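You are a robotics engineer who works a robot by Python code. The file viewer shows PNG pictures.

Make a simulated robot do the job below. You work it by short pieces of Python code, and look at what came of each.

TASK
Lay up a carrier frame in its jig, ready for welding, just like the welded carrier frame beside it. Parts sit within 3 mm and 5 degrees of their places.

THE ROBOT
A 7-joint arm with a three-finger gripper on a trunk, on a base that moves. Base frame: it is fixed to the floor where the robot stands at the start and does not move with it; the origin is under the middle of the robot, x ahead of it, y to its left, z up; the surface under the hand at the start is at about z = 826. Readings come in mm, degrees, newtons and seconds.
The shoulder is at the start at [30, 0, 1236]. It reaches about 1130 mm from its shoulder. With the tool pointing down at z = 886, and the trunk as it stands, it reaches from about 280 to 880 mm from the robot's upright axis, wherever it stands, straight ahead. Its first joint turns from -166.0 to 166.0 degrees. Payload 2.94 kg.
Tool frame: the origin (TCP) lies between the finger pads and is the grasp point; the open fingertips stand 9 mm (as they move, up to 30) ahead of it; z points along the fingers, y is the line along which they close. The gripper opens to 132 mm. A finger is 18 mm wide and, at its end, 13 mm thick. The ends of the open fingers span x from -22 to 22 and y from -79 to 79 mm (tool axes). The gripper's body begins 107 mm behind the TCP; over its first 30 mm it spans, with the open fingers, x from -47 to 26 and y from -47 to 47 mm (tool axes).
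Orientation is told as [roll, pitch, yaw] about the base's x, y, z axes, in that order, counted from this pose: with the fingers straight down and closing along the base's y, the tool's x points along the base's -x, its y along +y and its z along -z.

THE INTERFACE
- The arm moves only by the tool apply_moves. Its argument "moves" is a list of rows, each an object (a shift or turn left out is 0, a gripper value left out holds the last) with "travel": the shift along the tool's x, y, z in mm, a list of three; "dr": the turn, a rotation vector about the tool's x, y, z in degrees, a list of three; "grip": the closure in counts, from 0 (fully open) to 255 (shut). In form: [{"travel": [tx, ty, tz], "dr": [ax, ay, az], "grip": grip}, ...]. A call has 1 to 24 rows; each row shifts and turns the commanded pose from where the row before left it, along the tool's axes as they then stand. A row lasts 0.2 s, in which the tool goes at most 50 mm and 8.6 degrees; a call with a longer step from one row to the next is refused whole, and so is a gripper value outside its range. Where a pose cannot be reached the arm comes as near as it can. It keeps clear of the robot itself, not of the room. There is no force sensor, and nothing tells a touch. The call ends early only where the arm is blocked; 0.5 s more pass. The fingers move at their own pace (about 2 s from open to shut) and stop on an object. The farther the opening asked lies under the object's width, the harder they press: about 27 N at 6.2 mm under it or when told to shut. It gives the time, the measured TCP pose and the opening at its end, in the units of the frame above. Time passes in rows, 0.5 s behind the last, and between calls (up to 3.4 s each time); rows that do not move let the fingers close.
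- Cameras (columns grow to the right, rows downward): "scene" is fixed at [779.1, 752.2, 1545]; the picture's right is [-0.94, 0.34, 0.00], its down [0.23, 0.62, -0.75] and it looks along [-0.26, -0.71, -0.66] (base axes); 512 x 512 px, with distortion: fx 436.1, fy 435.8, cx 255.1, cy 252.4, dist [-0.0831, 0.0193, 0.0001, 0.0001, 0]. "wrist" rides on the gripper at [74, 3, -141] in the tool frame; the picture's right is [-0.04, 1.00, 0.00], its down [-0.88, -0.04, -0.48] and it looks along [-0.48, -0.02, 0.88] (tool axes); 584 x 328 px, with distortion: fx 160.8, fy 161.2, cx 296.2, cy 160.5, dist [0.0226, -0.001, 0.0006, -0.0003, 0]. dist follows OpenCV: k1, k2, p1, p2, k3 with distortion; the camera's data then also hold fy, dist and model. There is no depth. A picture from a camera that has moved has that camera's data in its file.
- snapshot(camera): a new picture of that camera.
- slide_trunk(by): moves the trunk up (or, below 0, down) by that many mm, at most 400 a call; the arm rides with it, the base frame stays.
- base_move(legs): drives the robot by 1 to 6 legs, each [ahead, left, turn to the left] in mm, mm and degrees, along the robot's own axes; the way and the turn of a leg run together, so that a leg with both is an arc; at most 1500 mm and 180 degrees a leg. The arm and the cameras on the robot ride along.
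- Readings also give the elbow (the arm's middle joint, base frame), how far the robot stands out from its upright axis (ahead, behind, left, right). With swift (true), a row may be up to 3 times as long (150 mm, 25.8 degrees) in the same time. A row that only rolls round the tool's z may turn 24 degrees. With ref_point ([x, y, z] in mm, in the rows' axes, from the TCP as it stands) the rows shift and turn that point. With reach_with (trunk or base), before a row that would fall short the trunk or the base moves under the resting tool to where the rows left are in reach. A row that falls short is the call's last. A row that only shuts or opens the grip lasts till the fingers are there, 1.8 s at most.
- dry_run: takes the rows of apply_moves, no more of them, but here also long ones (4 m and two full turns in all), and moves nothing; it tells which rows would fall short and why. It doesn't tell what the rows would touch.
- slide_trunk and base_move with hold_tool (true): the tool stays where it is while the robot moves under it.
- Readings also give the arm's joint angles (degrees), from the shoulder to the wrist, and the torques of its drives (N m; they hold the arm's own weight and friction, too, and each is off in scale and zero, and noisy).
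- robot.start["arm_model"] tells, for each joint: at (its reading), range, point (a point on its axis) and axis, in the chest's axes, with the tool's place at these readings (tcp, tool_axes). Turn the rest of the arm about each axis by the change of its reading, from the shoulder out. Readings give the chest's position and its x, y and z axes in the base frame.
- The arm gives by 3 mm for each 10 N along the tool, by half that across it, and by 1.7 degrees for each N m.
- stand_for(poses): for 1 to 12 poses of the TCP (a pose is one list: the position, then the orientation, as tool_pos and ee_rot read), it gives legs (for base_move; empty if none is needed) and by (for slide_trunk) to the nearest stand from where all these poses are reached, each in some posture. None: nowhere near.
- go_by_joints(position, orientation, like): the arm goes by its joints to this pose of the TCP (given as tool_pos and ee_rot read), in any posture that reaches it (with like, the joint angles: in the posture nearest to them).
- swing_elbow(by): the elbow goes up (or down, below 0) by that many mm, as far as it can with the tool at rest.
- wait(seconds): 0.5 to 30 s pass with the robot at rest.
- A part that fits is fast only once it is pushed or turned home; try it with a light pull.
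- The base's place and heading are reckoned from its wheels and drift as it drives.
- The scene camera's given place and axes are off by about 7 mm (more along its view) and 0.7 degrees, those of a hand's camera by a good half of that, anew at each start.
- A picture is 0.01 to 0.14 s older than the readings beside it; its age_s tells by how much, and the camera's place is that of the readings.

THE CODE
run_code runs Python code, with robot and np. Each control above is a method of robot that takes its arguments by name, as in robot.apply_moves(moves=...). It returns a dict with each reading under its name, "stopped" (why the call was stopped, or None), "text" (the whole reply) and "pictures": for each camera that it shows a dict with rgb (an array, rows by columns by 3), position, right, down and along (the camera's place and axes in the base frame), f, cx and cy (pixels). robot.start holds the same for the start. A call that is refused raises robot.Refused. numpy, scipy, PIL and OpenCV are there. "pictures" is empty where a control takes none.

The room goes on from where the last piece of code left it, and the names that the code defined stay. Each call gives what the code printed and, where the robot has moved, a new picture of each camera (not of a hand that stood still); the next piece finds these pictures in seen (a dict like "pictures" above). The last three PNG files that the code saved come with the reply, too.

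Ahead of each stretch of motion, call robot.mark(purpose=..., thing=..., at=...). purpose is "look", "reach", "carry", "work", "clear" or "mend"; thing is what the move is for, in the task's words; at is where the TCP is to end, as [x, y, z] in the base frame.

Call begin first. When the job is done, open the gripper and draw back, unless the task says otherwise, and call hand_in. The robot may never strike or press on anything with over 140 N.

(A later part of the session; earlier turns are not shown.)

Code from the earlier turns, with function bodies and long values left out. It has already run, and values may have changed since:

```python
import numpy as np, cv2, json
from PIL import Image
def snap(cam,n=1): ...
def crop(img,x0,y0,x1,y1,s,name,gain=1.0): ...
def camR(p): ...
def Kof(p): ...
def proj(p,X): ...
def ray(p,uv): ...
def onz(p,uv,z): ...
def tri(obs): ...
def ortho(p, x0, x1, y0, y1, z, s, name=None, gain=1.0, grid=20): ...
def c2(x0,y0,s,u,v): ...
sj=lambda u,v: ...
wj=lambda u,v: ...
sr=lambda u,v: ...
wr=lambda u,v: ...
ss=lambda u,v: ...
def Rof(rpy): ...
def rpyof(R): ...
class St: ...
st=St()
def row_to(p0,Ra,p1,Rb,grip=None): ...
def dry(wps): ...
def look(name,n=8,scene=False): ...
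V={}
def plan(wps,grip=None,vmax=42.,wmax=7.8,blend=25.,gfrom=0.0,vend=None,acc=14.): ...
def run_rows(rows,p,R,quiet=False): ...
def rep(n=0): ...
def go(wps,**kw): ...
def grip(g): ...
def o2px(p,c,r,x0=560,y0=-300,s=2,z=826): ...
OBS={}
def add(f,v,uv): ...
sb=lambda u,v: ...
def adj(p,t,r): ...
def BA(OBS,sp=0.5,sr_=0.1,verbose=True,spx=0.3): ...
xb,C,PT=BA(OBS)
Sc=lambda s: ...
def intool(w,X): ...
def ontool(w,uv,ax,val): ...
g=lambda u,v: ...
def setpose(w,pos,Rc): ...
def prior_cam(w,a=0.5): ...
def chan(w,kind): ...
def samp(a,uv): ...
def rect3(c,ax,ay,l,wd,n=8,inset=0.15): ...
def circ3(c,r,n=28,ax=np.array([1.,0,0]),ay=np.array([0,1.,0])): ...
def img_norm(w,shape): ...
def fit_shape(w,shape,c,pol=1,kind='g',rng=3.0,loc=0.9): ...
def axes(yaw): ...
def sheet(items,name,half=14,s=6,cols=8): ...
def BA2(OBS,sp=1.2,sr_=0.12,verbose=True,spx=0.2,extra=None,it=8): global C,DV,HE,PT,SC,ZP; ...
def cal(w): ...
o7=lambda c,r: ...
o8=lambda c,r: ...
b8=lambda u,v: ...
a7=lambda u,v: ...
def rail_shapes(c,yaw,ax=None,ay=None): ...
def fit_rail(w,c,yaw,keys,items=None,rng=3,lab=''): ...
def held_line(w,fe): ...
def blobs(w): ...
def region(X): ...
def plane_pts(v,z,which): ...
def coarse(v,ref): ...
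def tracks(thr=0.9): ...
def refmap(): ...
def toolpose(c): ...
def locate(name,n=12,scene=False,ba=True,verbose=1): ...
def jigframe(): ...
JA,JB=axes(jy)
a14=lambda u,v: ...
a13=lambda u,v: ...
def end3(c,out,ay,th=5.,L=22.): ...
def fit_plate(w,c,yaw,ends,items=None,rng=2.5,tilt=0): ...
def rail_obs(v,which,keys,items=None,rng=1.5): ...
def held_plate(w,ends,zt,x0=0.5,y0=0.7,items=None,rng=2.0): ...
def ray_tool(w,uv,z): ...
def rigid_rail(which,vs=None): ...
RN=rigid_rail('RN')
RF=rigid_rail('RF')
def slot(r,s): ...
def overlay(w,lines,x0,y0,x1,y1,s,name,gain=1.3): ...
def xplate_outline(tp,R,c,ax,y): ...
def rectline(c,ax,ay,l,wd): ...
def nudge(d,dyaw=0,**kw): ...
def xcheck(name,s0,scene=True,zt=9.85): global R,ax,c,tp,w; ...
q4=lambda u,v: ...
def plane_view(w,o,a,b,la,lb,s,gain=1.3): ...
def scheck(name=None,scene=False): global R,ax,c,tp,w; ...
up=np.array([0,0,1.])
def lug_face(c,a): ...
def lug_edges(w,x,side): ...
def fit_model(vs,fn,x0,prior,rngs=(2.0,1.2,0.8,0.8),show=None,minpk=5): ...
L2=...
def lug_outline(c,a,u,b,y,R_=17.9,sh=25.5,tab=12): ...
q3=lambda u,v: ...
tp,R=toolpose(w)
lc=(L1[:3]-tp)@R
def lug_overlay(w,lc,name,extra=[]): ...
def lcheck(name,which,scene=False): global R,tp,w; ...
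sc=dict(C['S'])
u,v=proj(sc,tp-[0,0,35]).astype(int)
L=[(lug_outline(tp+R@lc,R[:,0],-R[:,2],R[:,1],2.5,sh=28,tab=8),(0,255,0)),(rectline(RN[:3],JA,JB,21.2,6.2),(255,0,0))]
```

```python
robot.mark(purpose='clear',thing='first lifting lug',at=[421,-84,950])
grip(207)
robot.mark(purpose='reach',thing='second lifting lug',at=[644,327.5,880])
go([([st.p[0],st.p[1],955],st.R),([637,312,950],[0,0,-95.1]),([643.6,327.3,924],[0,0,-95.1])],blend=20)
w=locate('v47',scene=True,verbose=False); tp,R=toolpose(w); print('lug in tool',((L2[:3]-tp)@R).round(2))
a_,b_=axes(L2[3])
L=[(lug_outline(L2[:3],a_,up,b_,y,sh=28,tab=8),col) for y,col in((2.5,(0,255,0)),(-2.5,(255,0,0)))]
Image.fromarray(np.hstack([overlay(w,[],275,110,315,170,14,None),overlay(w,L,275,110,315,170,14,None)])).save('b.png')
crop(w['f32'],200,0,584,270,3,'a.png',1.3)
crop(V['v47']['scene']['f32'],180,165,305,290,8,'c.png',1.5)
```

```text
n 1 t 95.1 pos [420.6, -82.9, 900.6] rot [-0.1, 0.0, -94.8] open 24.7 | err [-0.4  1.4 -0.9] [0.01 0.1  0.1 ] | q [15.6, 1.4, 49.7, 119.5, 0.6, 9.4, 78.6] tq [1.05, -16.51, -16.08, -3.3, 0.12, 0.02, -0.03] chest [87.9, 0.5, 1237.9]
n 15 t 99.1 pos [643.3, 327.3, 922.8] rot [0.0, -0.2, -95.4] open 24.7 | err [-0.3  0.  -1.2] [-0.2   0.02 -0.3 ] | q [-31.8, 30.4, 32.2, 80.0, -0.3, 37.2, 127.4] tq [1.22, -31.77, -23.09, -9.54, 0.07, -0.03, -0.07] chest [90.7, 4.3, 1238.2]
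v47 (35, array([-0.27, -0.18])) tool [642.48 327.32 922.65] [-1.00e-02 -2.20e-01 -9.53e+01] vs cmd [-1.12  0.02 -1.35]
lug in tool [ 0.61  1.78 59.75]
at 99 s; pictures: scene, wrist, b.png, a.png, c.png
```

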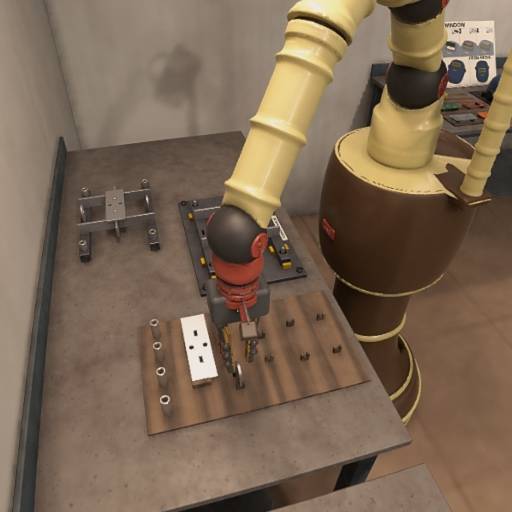

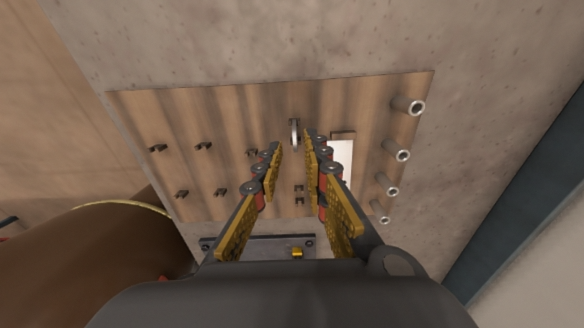

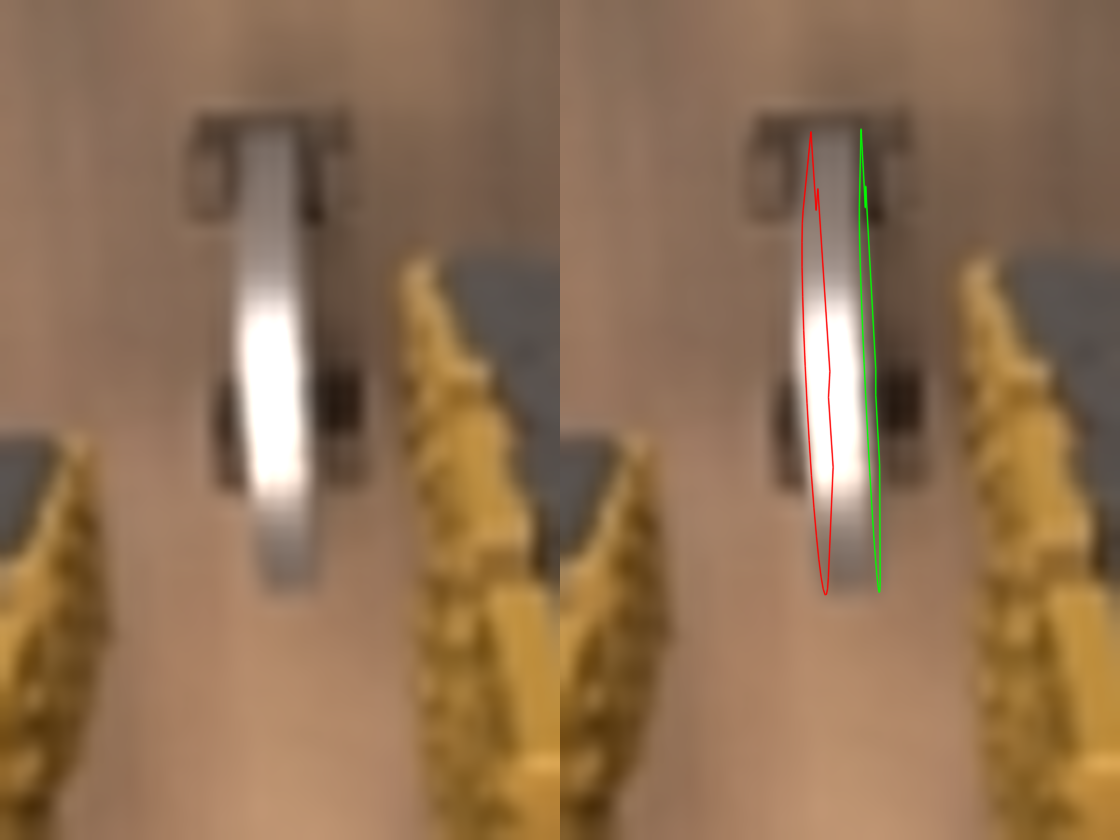

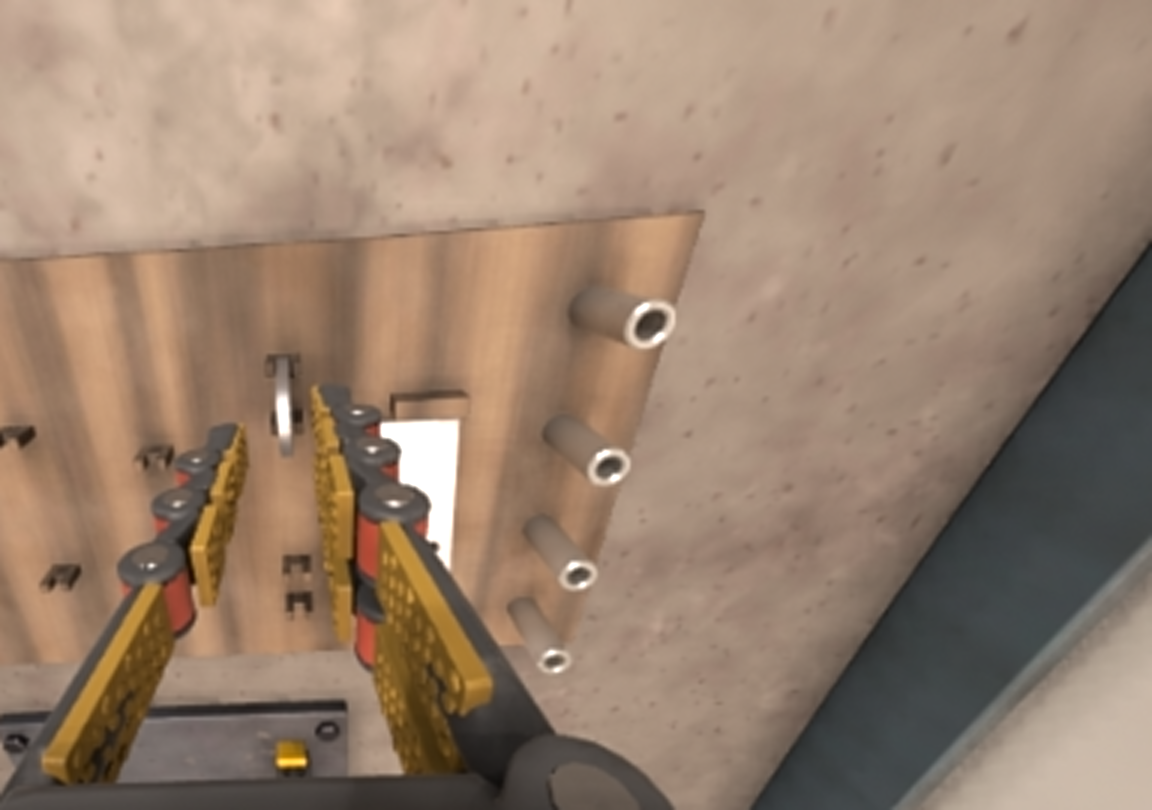

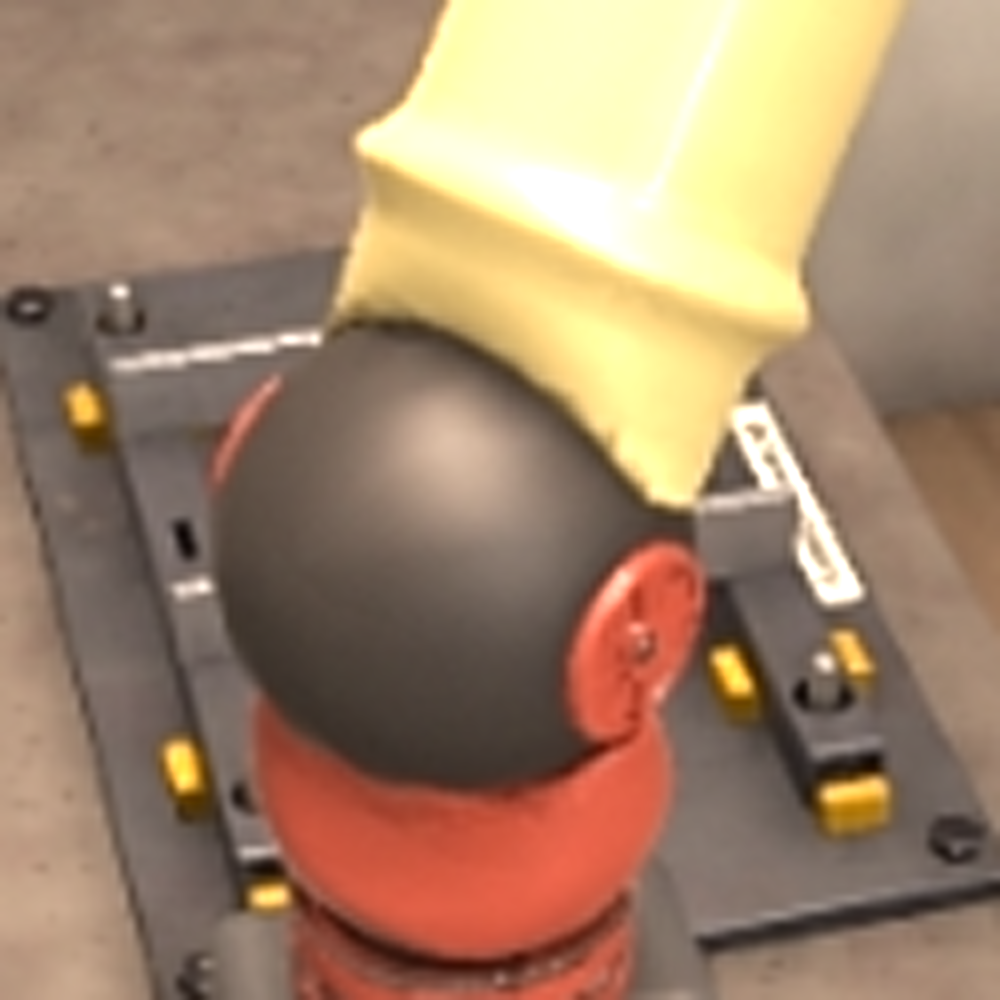

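```python
for f,(c_,r_) in dict(sl1=(553,661),sl2=(577,574),sl3=(608,466),sl4=(651,323),tpc4=(460,419)).items(): add(f,'v47',q3(c_,r_))
L2[0]-=0.55
nudge([0.3,0.1,-42],0.15,vend=7,acc=12)
w=locate('v48',verbose=False); tp,R=toolpose(w); lc=(L2[:3]-tp)@R; print('lug in tool',lc.round(2))
lug_overlay(w,lc,'a.png')
if abs(lc[1]-.2)<1.3:
    grip(255)
    w=locate('v49',verbose=False); tp,R=toolpose(w); lc=(L2[:3]-tp)@R; print('lug in tool',lc.round(2)); lc[1]=.2; lug_overlay(w,lc,'b.png')
```

```text
n 4 t 100.4 pos [643.0, 325.9, 880.6] rot [0.0, -0.2, -95.4] open 24.7 | err [-0.9 -1.5 -1.4] [-0.2   0.02 -0.45] | q [-31.7, 34.1, 33.4, 78.2, -0.3, 34.0, 127.3] tq [0.74, -32.39, -22.38, -8.05, -0.09, -0.11, 0.05] chest [90.8, 4.3, 1238.2]
v48 (65, array([-0.18,  0.16])) tool [643.22 326.2  880.87] [-3.000e-02 -2.100e-01 -9.529e+01] vs cmd [-0.68 -1.2  -1.13]
lug in tool [ 1.44  0.38 17.96]
n 1 t 101.3 pos [643.5, 325.9, 880.6] rot [0.0, -0.3, -94.7] open 4.7 | err [-0.4 -1.5 -1.4] [-0.3   0.03  0.25] | q [-31.7, 34.2, 33.4, 78.1, -0.3, 34.2, 126.8] tq [0.74, -32.15, -22.91, -8.85, 0.04, -0.1, -0.04] chest [90.8, 4.3, 1238.2]
v49 (110, array([ 0.26, -0.45])) tool [643.59 326.25 881.13] [-5.000e-02 -2.800e-01 -9.478e+01] vs cmd [-0.31 -1.15 -0.87]
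lug in tool [ 1.38  0.04 18.22]
at 101 s; pictures: scene, wrist, a.png, b.png
```

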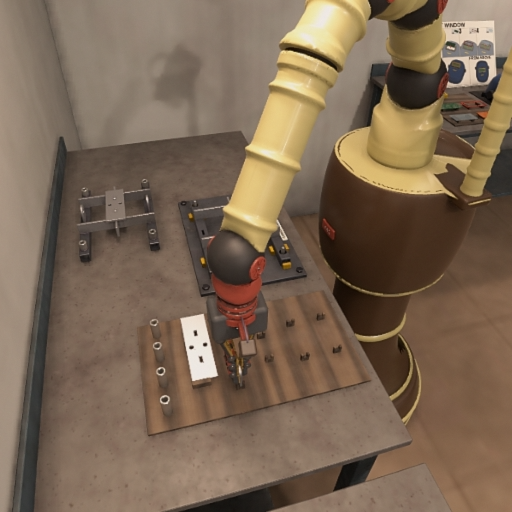

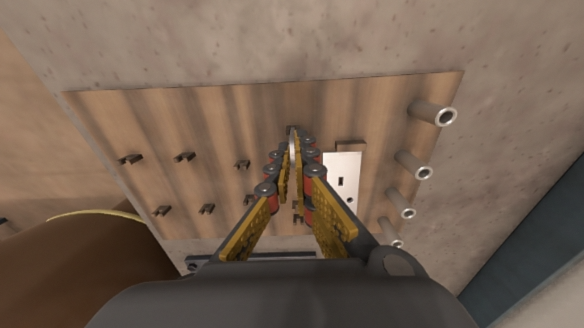

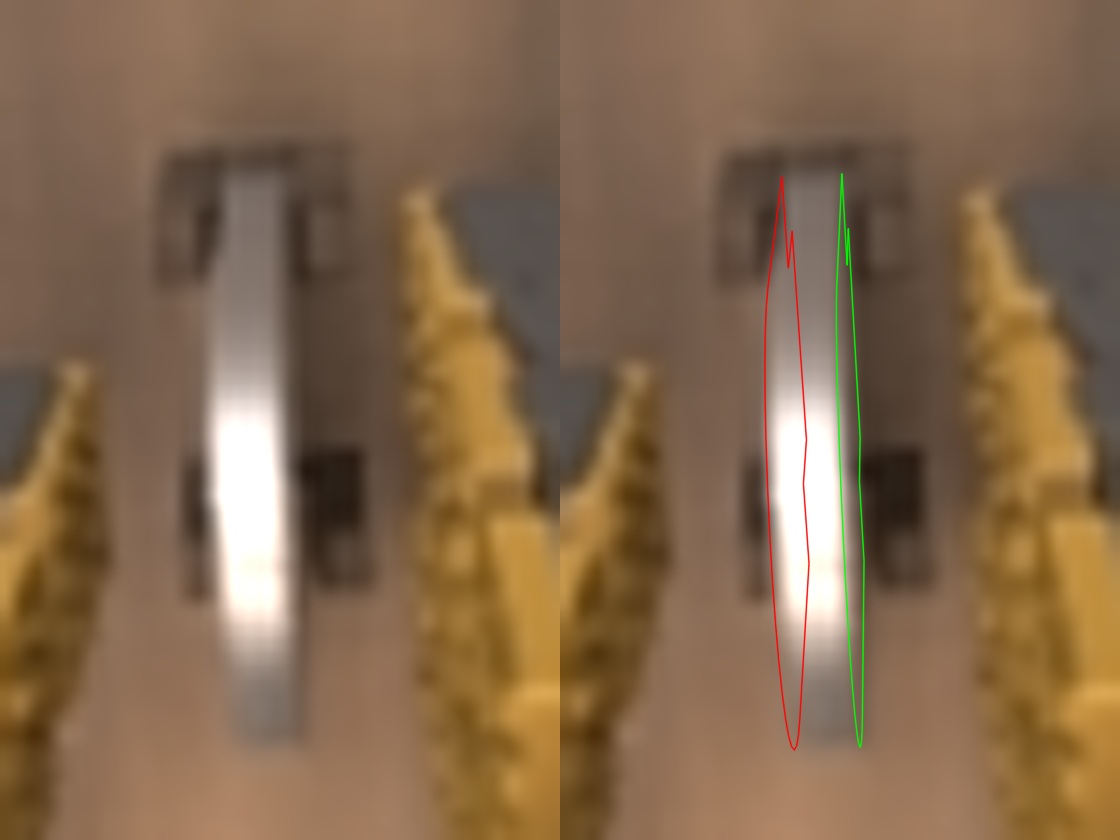

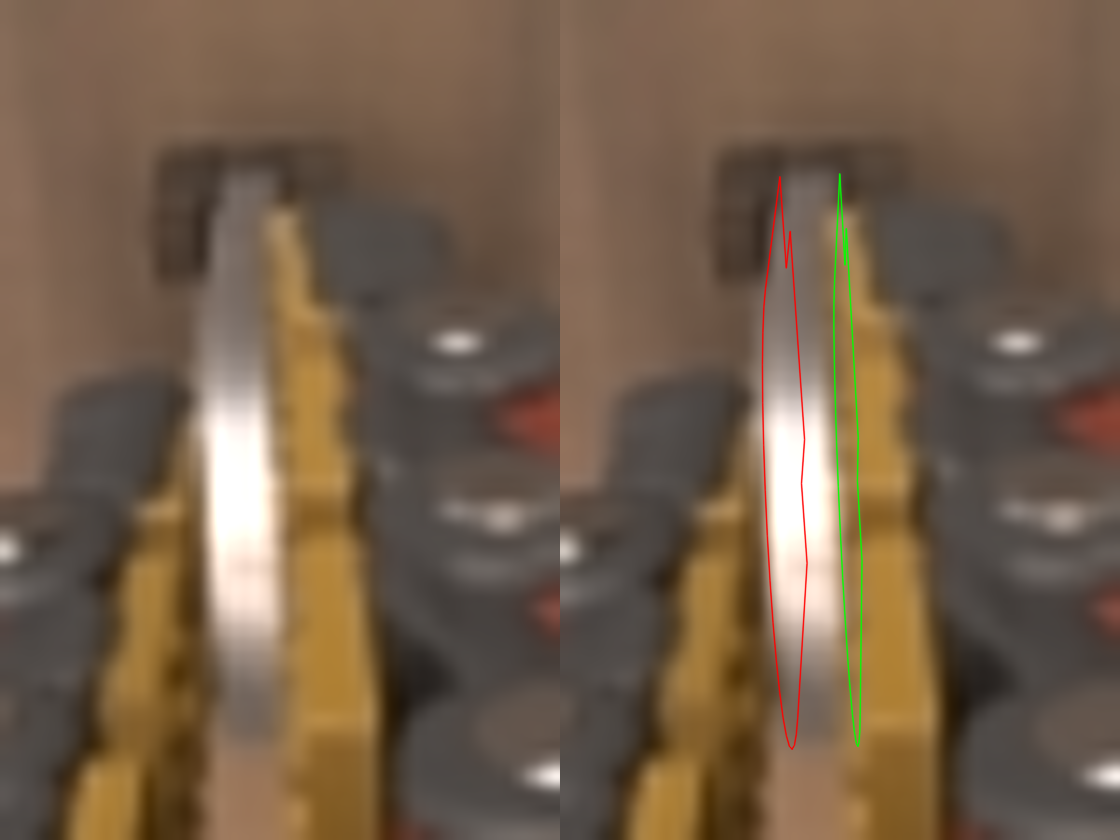

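```python
ob=[]
for v in ('v33','v34','v35','v39','v40','v41','v44'):
    fe=fit_rail(C[v],RF[:3],RF[3],['c'],rng=1.5); ob.append((C[v],fe['c'])); print(v,onz(C[v],fe['c'],856.4).round(2))
X,e=tri(ob); print(X.round(2))
RF[:2]=np.mean([onz(c_,uv,856.4)[:2] for c_,uv in ob[:3]],0); RF[2]=856.4; print(RF)
lc[1]=0.4
robot.mark(purpose='carry',thing='second lifting lug',at=[594.7,-99.9,902])
go([([st.p[0],st.p[1],925],st.R),([641,300,965],st.R),([595,-95,965],[0,0,-94.9]),([594.9,-99.8,918],[0,0,-94.9])],blend=20,vend=10)
def lcheck(name,which,scene=False):
    global w,tp,R
    w=locate(name,scene=scene,verbose=False); tp,R=toolpose(w)
    r={'RN':RN,'RF':RF}[which]; T=tp+R@(lc+[0,0,35.6])
    print('slot - tab',(r[:3]-T).round(2),'dyaw',round(-90-r[3]-rpyof(R)[2],2))
    lug_overlay(w,lc,'b.png',[(rectline(r[:3],JA,JB,21.2,6.2),(0,255,255))])
lcheck('v50','RF',True)
fe=fit_rail(w,RF[:3],RF[3],['h2'],rng=1.5); print({k:(onz(w,uv,856.4)-axes(RF[3])[0]*124.6).round(2) for k,uv in fe.items()})
crop(w['f32'],0,0,584,328,3,'a.png',1.2)
```

```text
v33 [594.88 -98.6  856.4 ]
v34 [594.84 -98.52 856.4 ]
v35 [594.88 -98.53 856.4 ]
v39 [594.84 -98.45 856.4 ]
v40 [594.77 -98.33 856.4 ]
v41 [594.72 -98.31 856.4 ]
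v44 [594.75 -98.41 856.4 ]
[594.93 -98.53 856.21]
[594.86514321 -98.54670714 856.4          4.86666222]
n 16 t 105.6 pos [593.4, -100.5, 916.6] rot [-0.1, -0.2, -94.7] open 4.7 | err [-1.5 -0.7 -1.4] [-0.19  0.12  0.2 ] | q [11.9, 15.9, 40.6, 98.3, -0.4, 25.0, 83.4] tq [0.36, -25.44, -19.92, -7.01, 0.01, -0.18, -0.05] chest [90.2, 0.1, 1238.2]
v50 (137, array([ 0.18, -0.46])) tool [ 593.11 -100.42  916.99] [-3.00e-02 -2.30e-01 -9.48e+01] vs cmd [-1.79 -0.62 -1.01]
slot - tab [ 1.29  0.75 -6.76] dyaw -0.06
{}
at 106 s; pictures: scene, wrist, b.png, a.png
```

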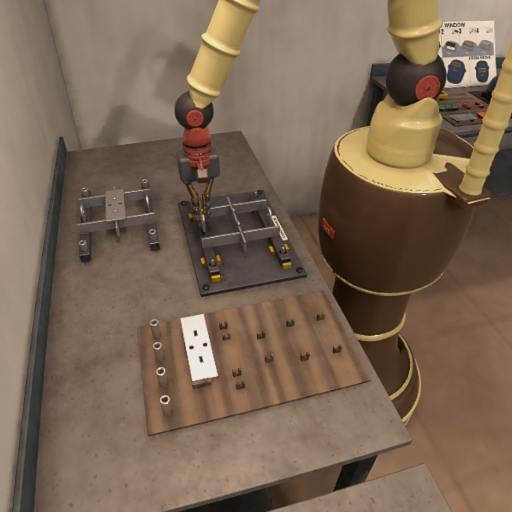

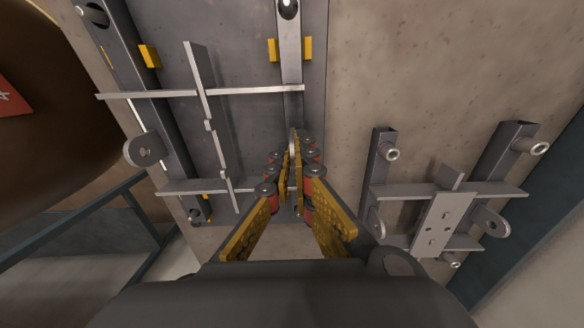

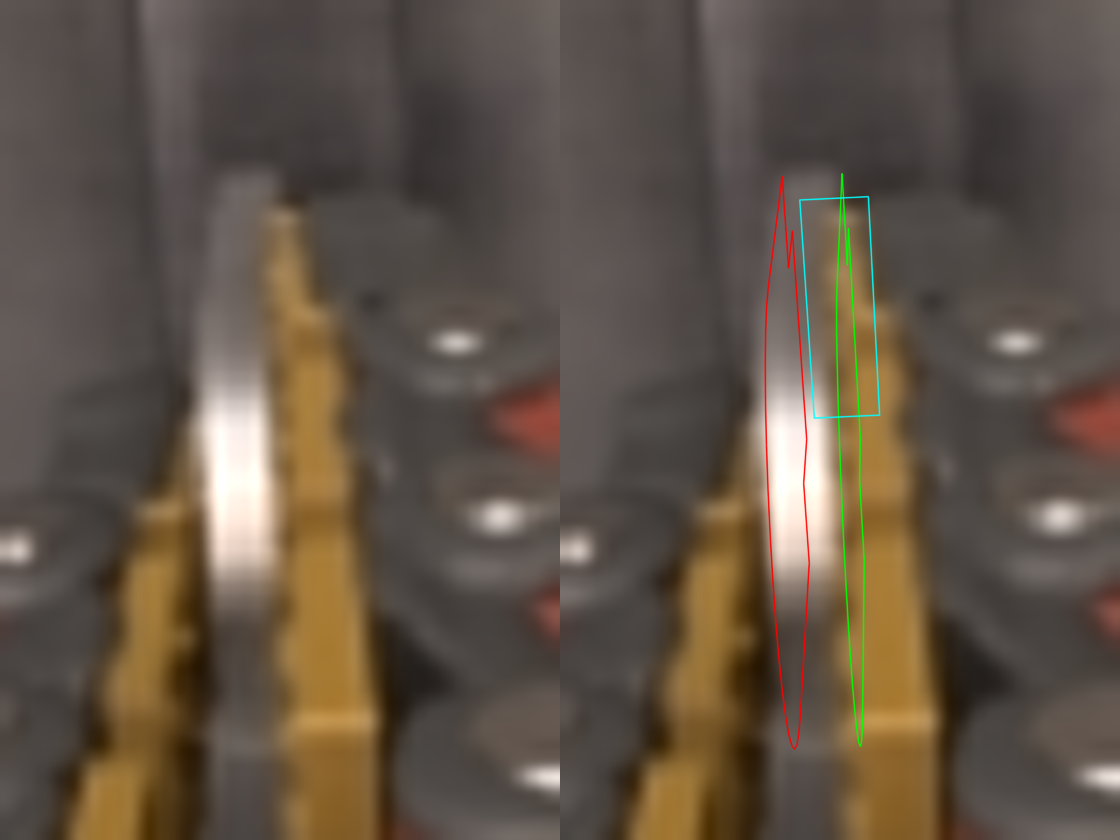

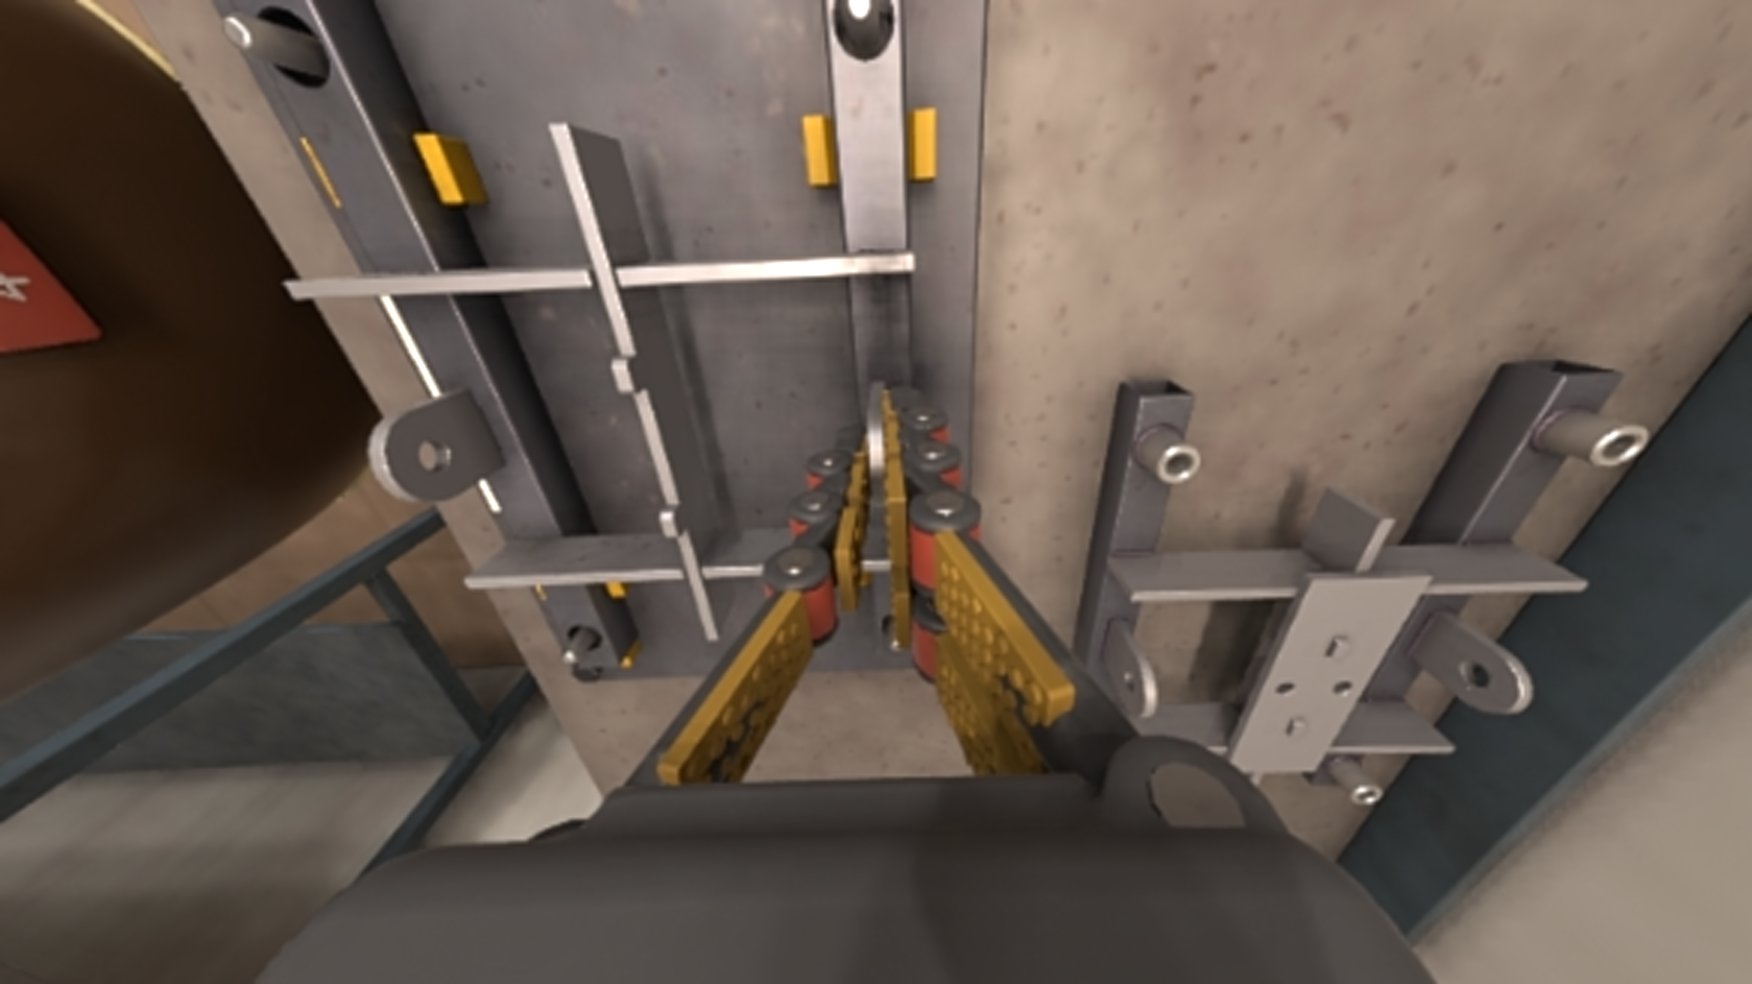

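```python
nudge([0.7,0.55,-5],0,acc=2.5,vend=2,vmax=3,wmax=1)
lcheck('v51','RF')
```

```text
n 3 t 106.5 pos [595.9, -99.7, 911.6] rot [0.0, -0.2, -94.7] open 4.7 | err [ 0.3 -0.5 -1.4] [-0.2   0.02  0.2 ] | q [11.8, 16.4, 40.8, 97.9, -0.4, 24.7, 83.5] tq [0.31, -25.66, -20.1, -6.29, -0.05, -0.12, -0.07] chest [90.3, 0.1, 1238.2]
v51 (142, array([ 0.2, -0.9])) tool [594.88 -99.84 912.65] [-6.00e-02 -2.30e-01 -9.48e+01] vs cmd [-0.72 -0.59 -0.35]
slot - tab [-0.46  0.16 -2.42] dyaw -0.07
at 107 s; pictures: scene, wrist, b.png
```

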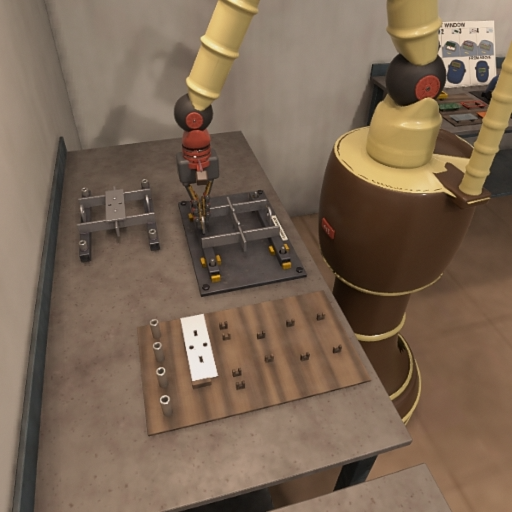

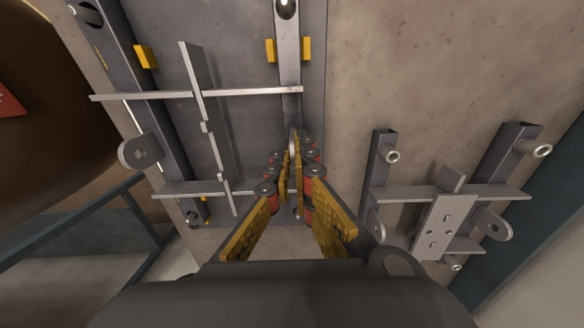

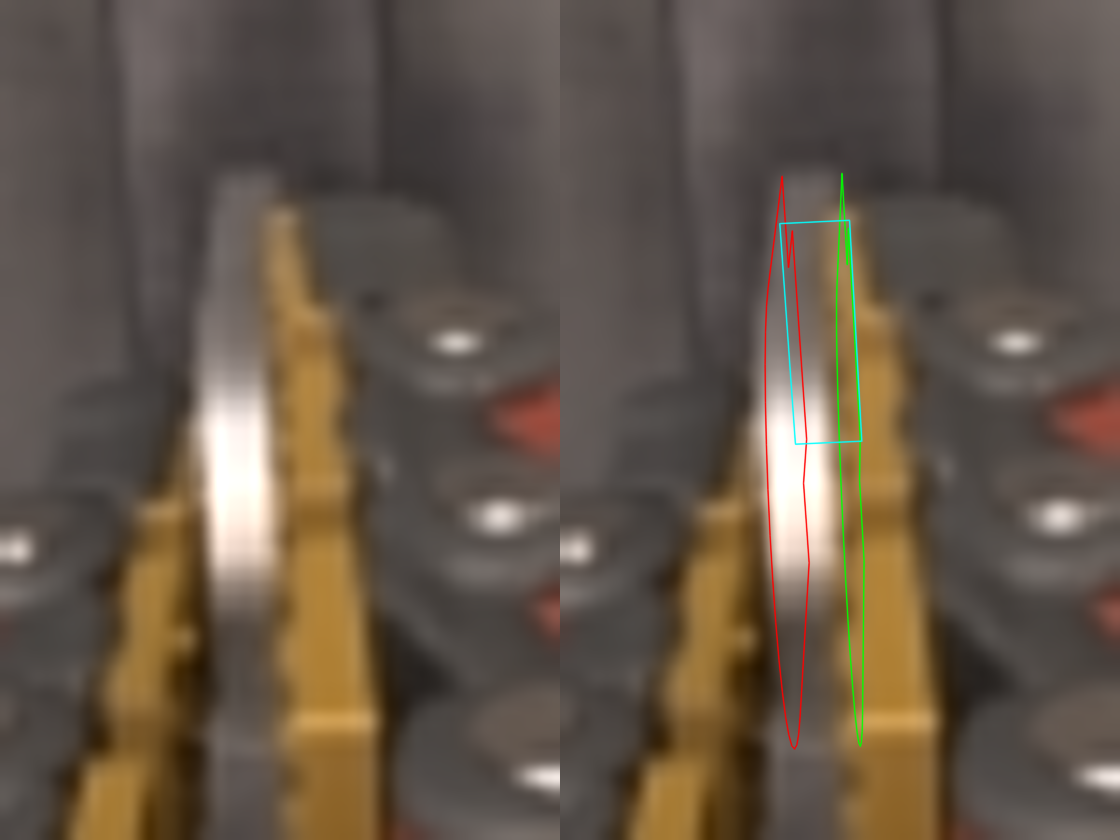

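```python
go([(st.p+[-0.35,0.1,-0.8],st.R),(st.p+[-0.35,0.1,-5.5],st.R)],acc=1.5,vend=1.5,vmax=2,wmax=1,blend=.3)
lcheck('v52','RF')
```

```text
n 4 t 107.7 pos [594.7, -98.9, 906.9] rot [0.0, -0.2, -94.7] open 4.7 | err [-0.5  0.2 -0.6] [-0.2   0.02  0.2 ] | q [11.8, 16.8, 41.0, 97.7, -0.4, 24.2, 83.4] tq [1.11, -25.04, -20.28, -6.7, 0.09, -0.07, -0.01] chest [90.3, 0.1, 1238.2]
v52 (134, array([ 0.1 , -1.04])) tool [ 594.18 -100.25  908.08] [-3.000e-02 -2.300e-01 -9.481e+01] vs cmd [-1.07 -1.1   0.58]
slot - tab [0.21 0.58 2.15] dyaw -0.06
at 108 s; pictures: scene, wrist, b.png
```

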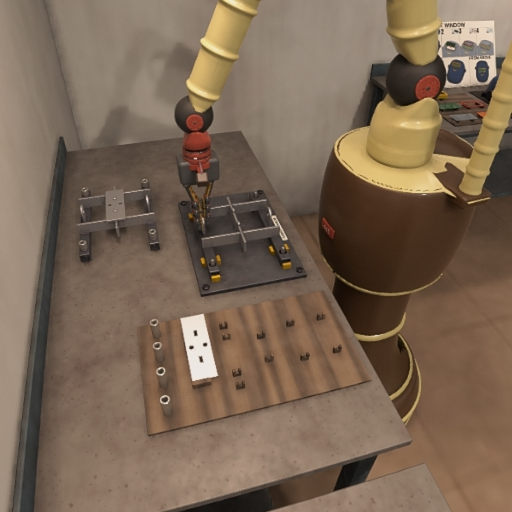

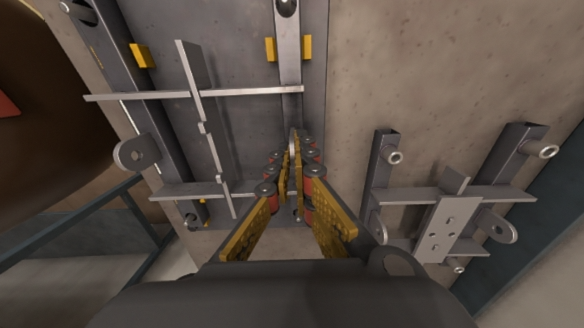

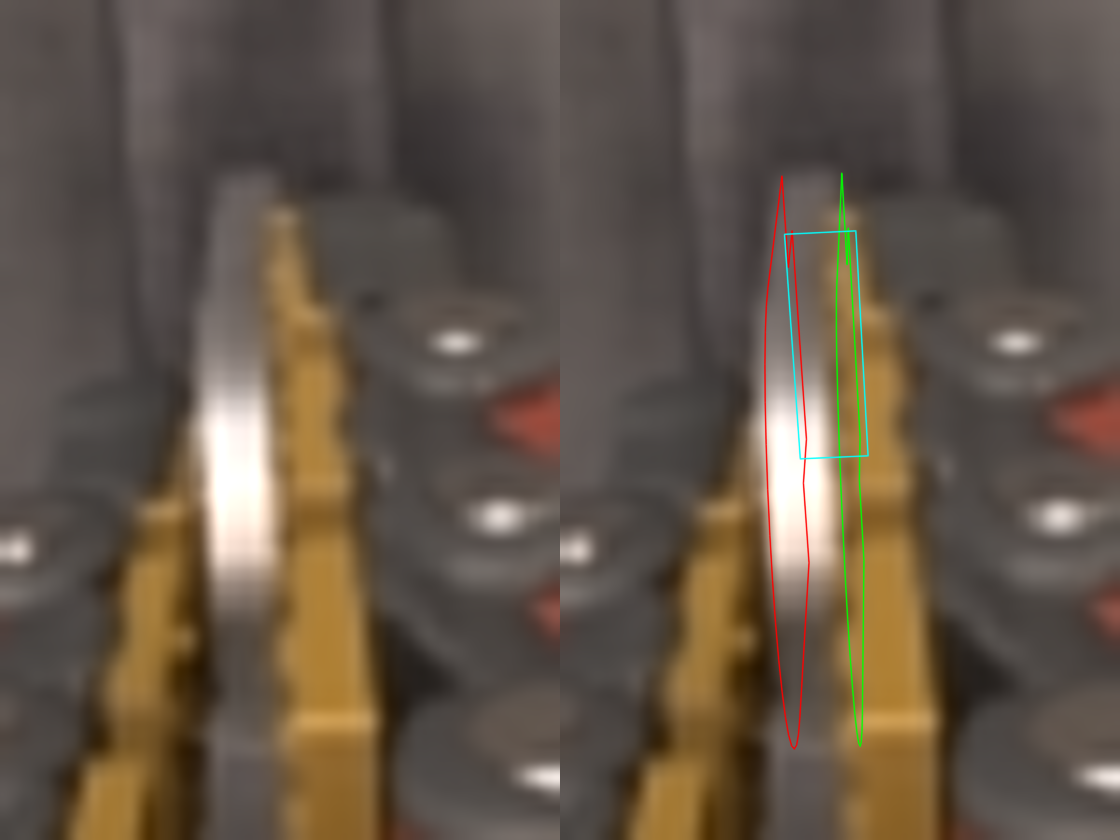

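```python
nudge([0,0.35,-6.3],0,acc=2,vend=1.5,vmax=2.5,wmax=1)
lcheck('v53','RF',True); print('hole z',(tp+R@lc).round(2))
Ln,e=fit_model([('v50',1),('v51',1),('v53',1)],lug_edges,np.array([420.4,-83.9,884,4.9,0,17.9]),np.array([1,3,3,2,2,.2]),show=('a.png',30,4,6)); print('lug 1',Ln.round(2),e)
BA2(OBS,verbose=False,it=2,sp=.6,sr_=.08)
print({k:PT[k].round(2) for k in PT if k[:2] in('tp','sl')})
```

```text
n 4 t 108.6 pos [594.1, -100.9, 901.8] rot [0.0, -0.3, -94.9] open 4.7 | err [-1.1 -2.1  0.6] [-0.3   0.03  0.  ] | q [11.8, 17.4, 41.2, 97.4, -0.6, 23.7, 83.6] tq [-0.31, -23.27, -18.8, -6.29, 0.26, -0.22, -0.12] chest [90.0, 0.1, 1238.3]
v53 (149, array([0.09, 0.49])) tool [ 594.21 -100.04  902.02] [-2.000e-02 -2.600e-01 -9.482e+01] vs cmd [-1.04 -1.24  0.82]
slot - tab [0.18 0.39 8.21] dyaw -0.04
hole z [594.71 -98.78 883.79]
lug 1 [ 4.2120e+02 -8.3200e+01  8.8451e+02  4.8700e+00 -3.4000e-01  1.7780e+01] 0.10112858811309014
{'tpN': array([ 781.61, -268.2 ,  879.46]), 'tpF': array([ 810.06, -271.22,  879.31]), 'sl1': array([770.51, 166.9 , 869.16]), 'sl2': array([775.78, 226.61, 869.16]), 'sl3': array([780.76, 286.31, 869.16]), 'tps1': array([694.87, 203.25, 846.42]), 'tph2': array([711.34, 231.63, 841.62]), 'tpc1': array([666.91, 164.58, 853.08]), 'tpc2': array([716.31, 160.24, 853.66]), 'tps2': array([700.25, 262.14, 836.44]), 'tph1': array([683.48, 233.93, 841.35]), 'tpc3': array([678.61, 305.54, 829.37]), 'tpc4': array([728.36, 301.14, 829.74]), 'sl4': array([785.97, 346.05, 869.16])}
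at 109 s; pictures: scene, wrist, b.png, a.png
```

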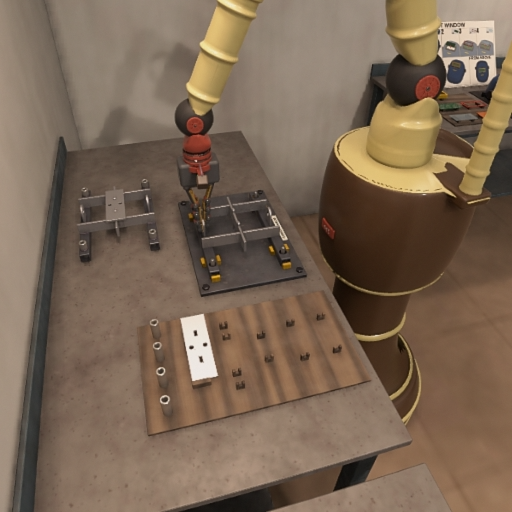

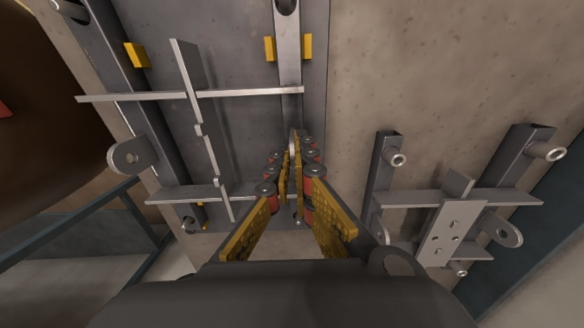

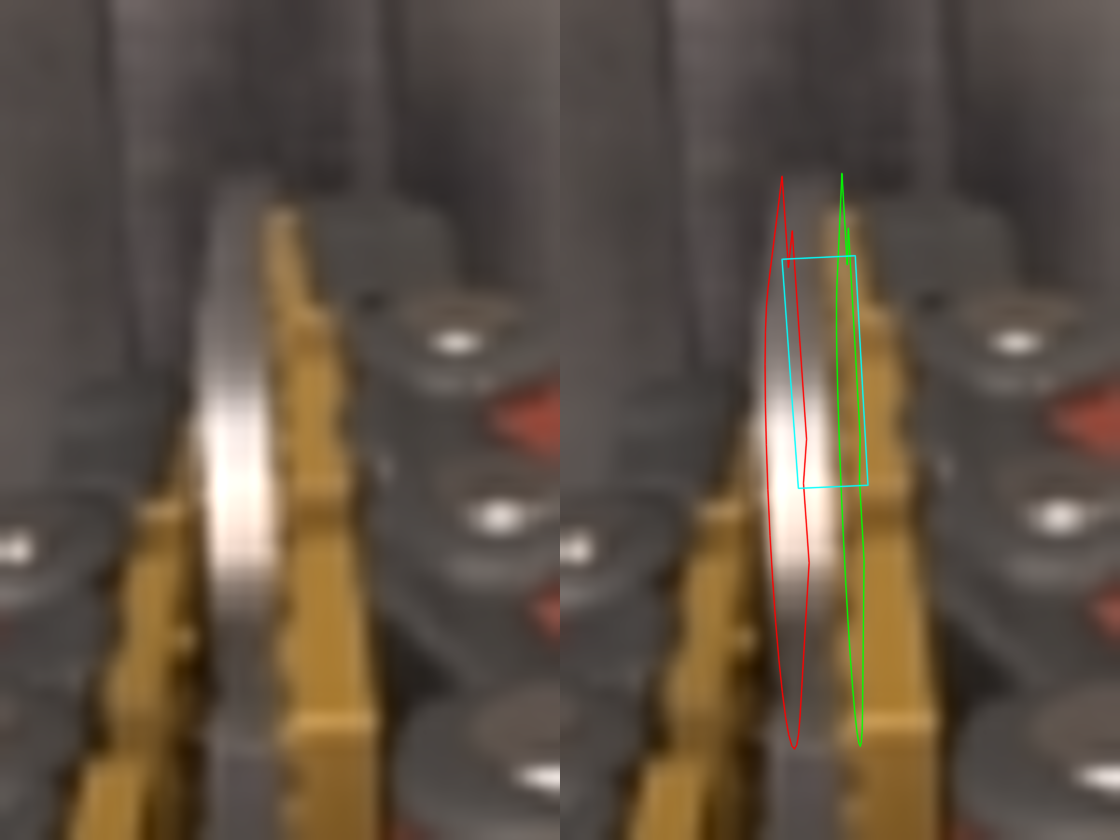

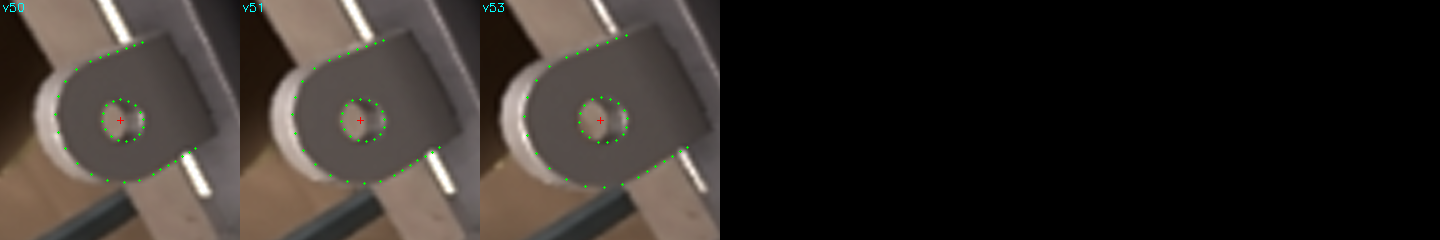

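```python
def ray_ax(w,uv,ax,val):
    tp,R=toolpose(w); o=(w['position']-tp)@R; d=ray(w,uv)[0]@R; return o+d*(val-o[ax])/d[ax]
f0=lambda u,v:c2(195,120,7,u,v); f_=lambda u,v:c2(220,115,10,u,v)
for nm,uv,y in [('Lnear',f0(219,222),-65.95),('Lfar',f0(243,322),-65.95),('Rnear',f0(1173,92),65.95),('R2far',f0(1134,352),65.95)]: print('open',nm,ray_ax(C['w0'],uv,1,y+.15).round(1))
for nm,uv,y in [('Lnear',f_(462,272),-29.55),('Lfar',f_(481,410),-29.55),('Rnear',f_(1002,140),29.55),('R2far',f_(1003,490),29.55)]: print('59',nm,ray_ax(C['v3'],uv,1,y+.15).round(1))
g_=lambda u,v:c2(50,235,11,u,v); tp3,R3=toolpose(C['v3'])
for nm,a,b in [('Ltip',f_(455,272),g_(750,765)),('Rtip',f_(1010,138),g_(390,872))]:
    X,e=tri([(C['v3'],a),(C['S'],b)]);print(nm,((X-tp3)@R3).round(1),e)
# the free block's top corners
for nm,p30,p23,p36 in [('a',(562,342),(818,325),(413,84)),('b',(683,336),(948,317),(511,76)),('c',(677,366),(929,354),(508,108))]:
    X,e=tri([(C['v30'],q4(*p30)),(C['v23'],q4(*p23)),(C['v36'],q3(*p36))]); print(nm,X.round(1),'across plate axis',((X-[697.5,232.7,841.5])@axes(4.83)[1]).round(1),e)
crop(V['v11']['f32'],0,0,170,110,8,'a.png',1.4)
crop(V['v5']['f32'],0,0,170,130,8,'b.png',1.4)
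```

```text
open Lnear [  9.  -65.8   8.3]
open Lfar [ -6.7 -65.8   7. ]
open Rnear [22.3 66.1  6.3]
open R2far [-18.   66.1   6.5]
59 Lnear [  9.2 -29.4  28.8]
59 Lfar [ -7.3 -29.4  28. ]
59 Rnear [21.7 29.7 27.3]
59 R2far [-16.7  29.7  20.8]
Ltip [  9.6 -30.1  27.1] [array([-0.3,  0.3]), array([-0.2,  0.2])]
Rtip [21.1 31.2 30. ] [array([ 0.3, -0.1]), array([ 0.2, -0.1])]
a [696.5 317.9 836.1] across plate axis -8.2 [array([0.4, 0.2]), array([-0.6,  0.2]), array([-0. , -0.4])]
b [730.5 314.8 838.1] across plate axis 25.9 [array([0., 0.]), array([-0.4,  0.3]), array([ 0.2, -0.4])]
c [730.7 305.7 837.2] across plate axis 26.9 [array([-0.5,  0.5]), array([ 0.4, -0.5]), array([ 0.2, -0.1])]
at 109 s; pictures: a.png, b.png
```

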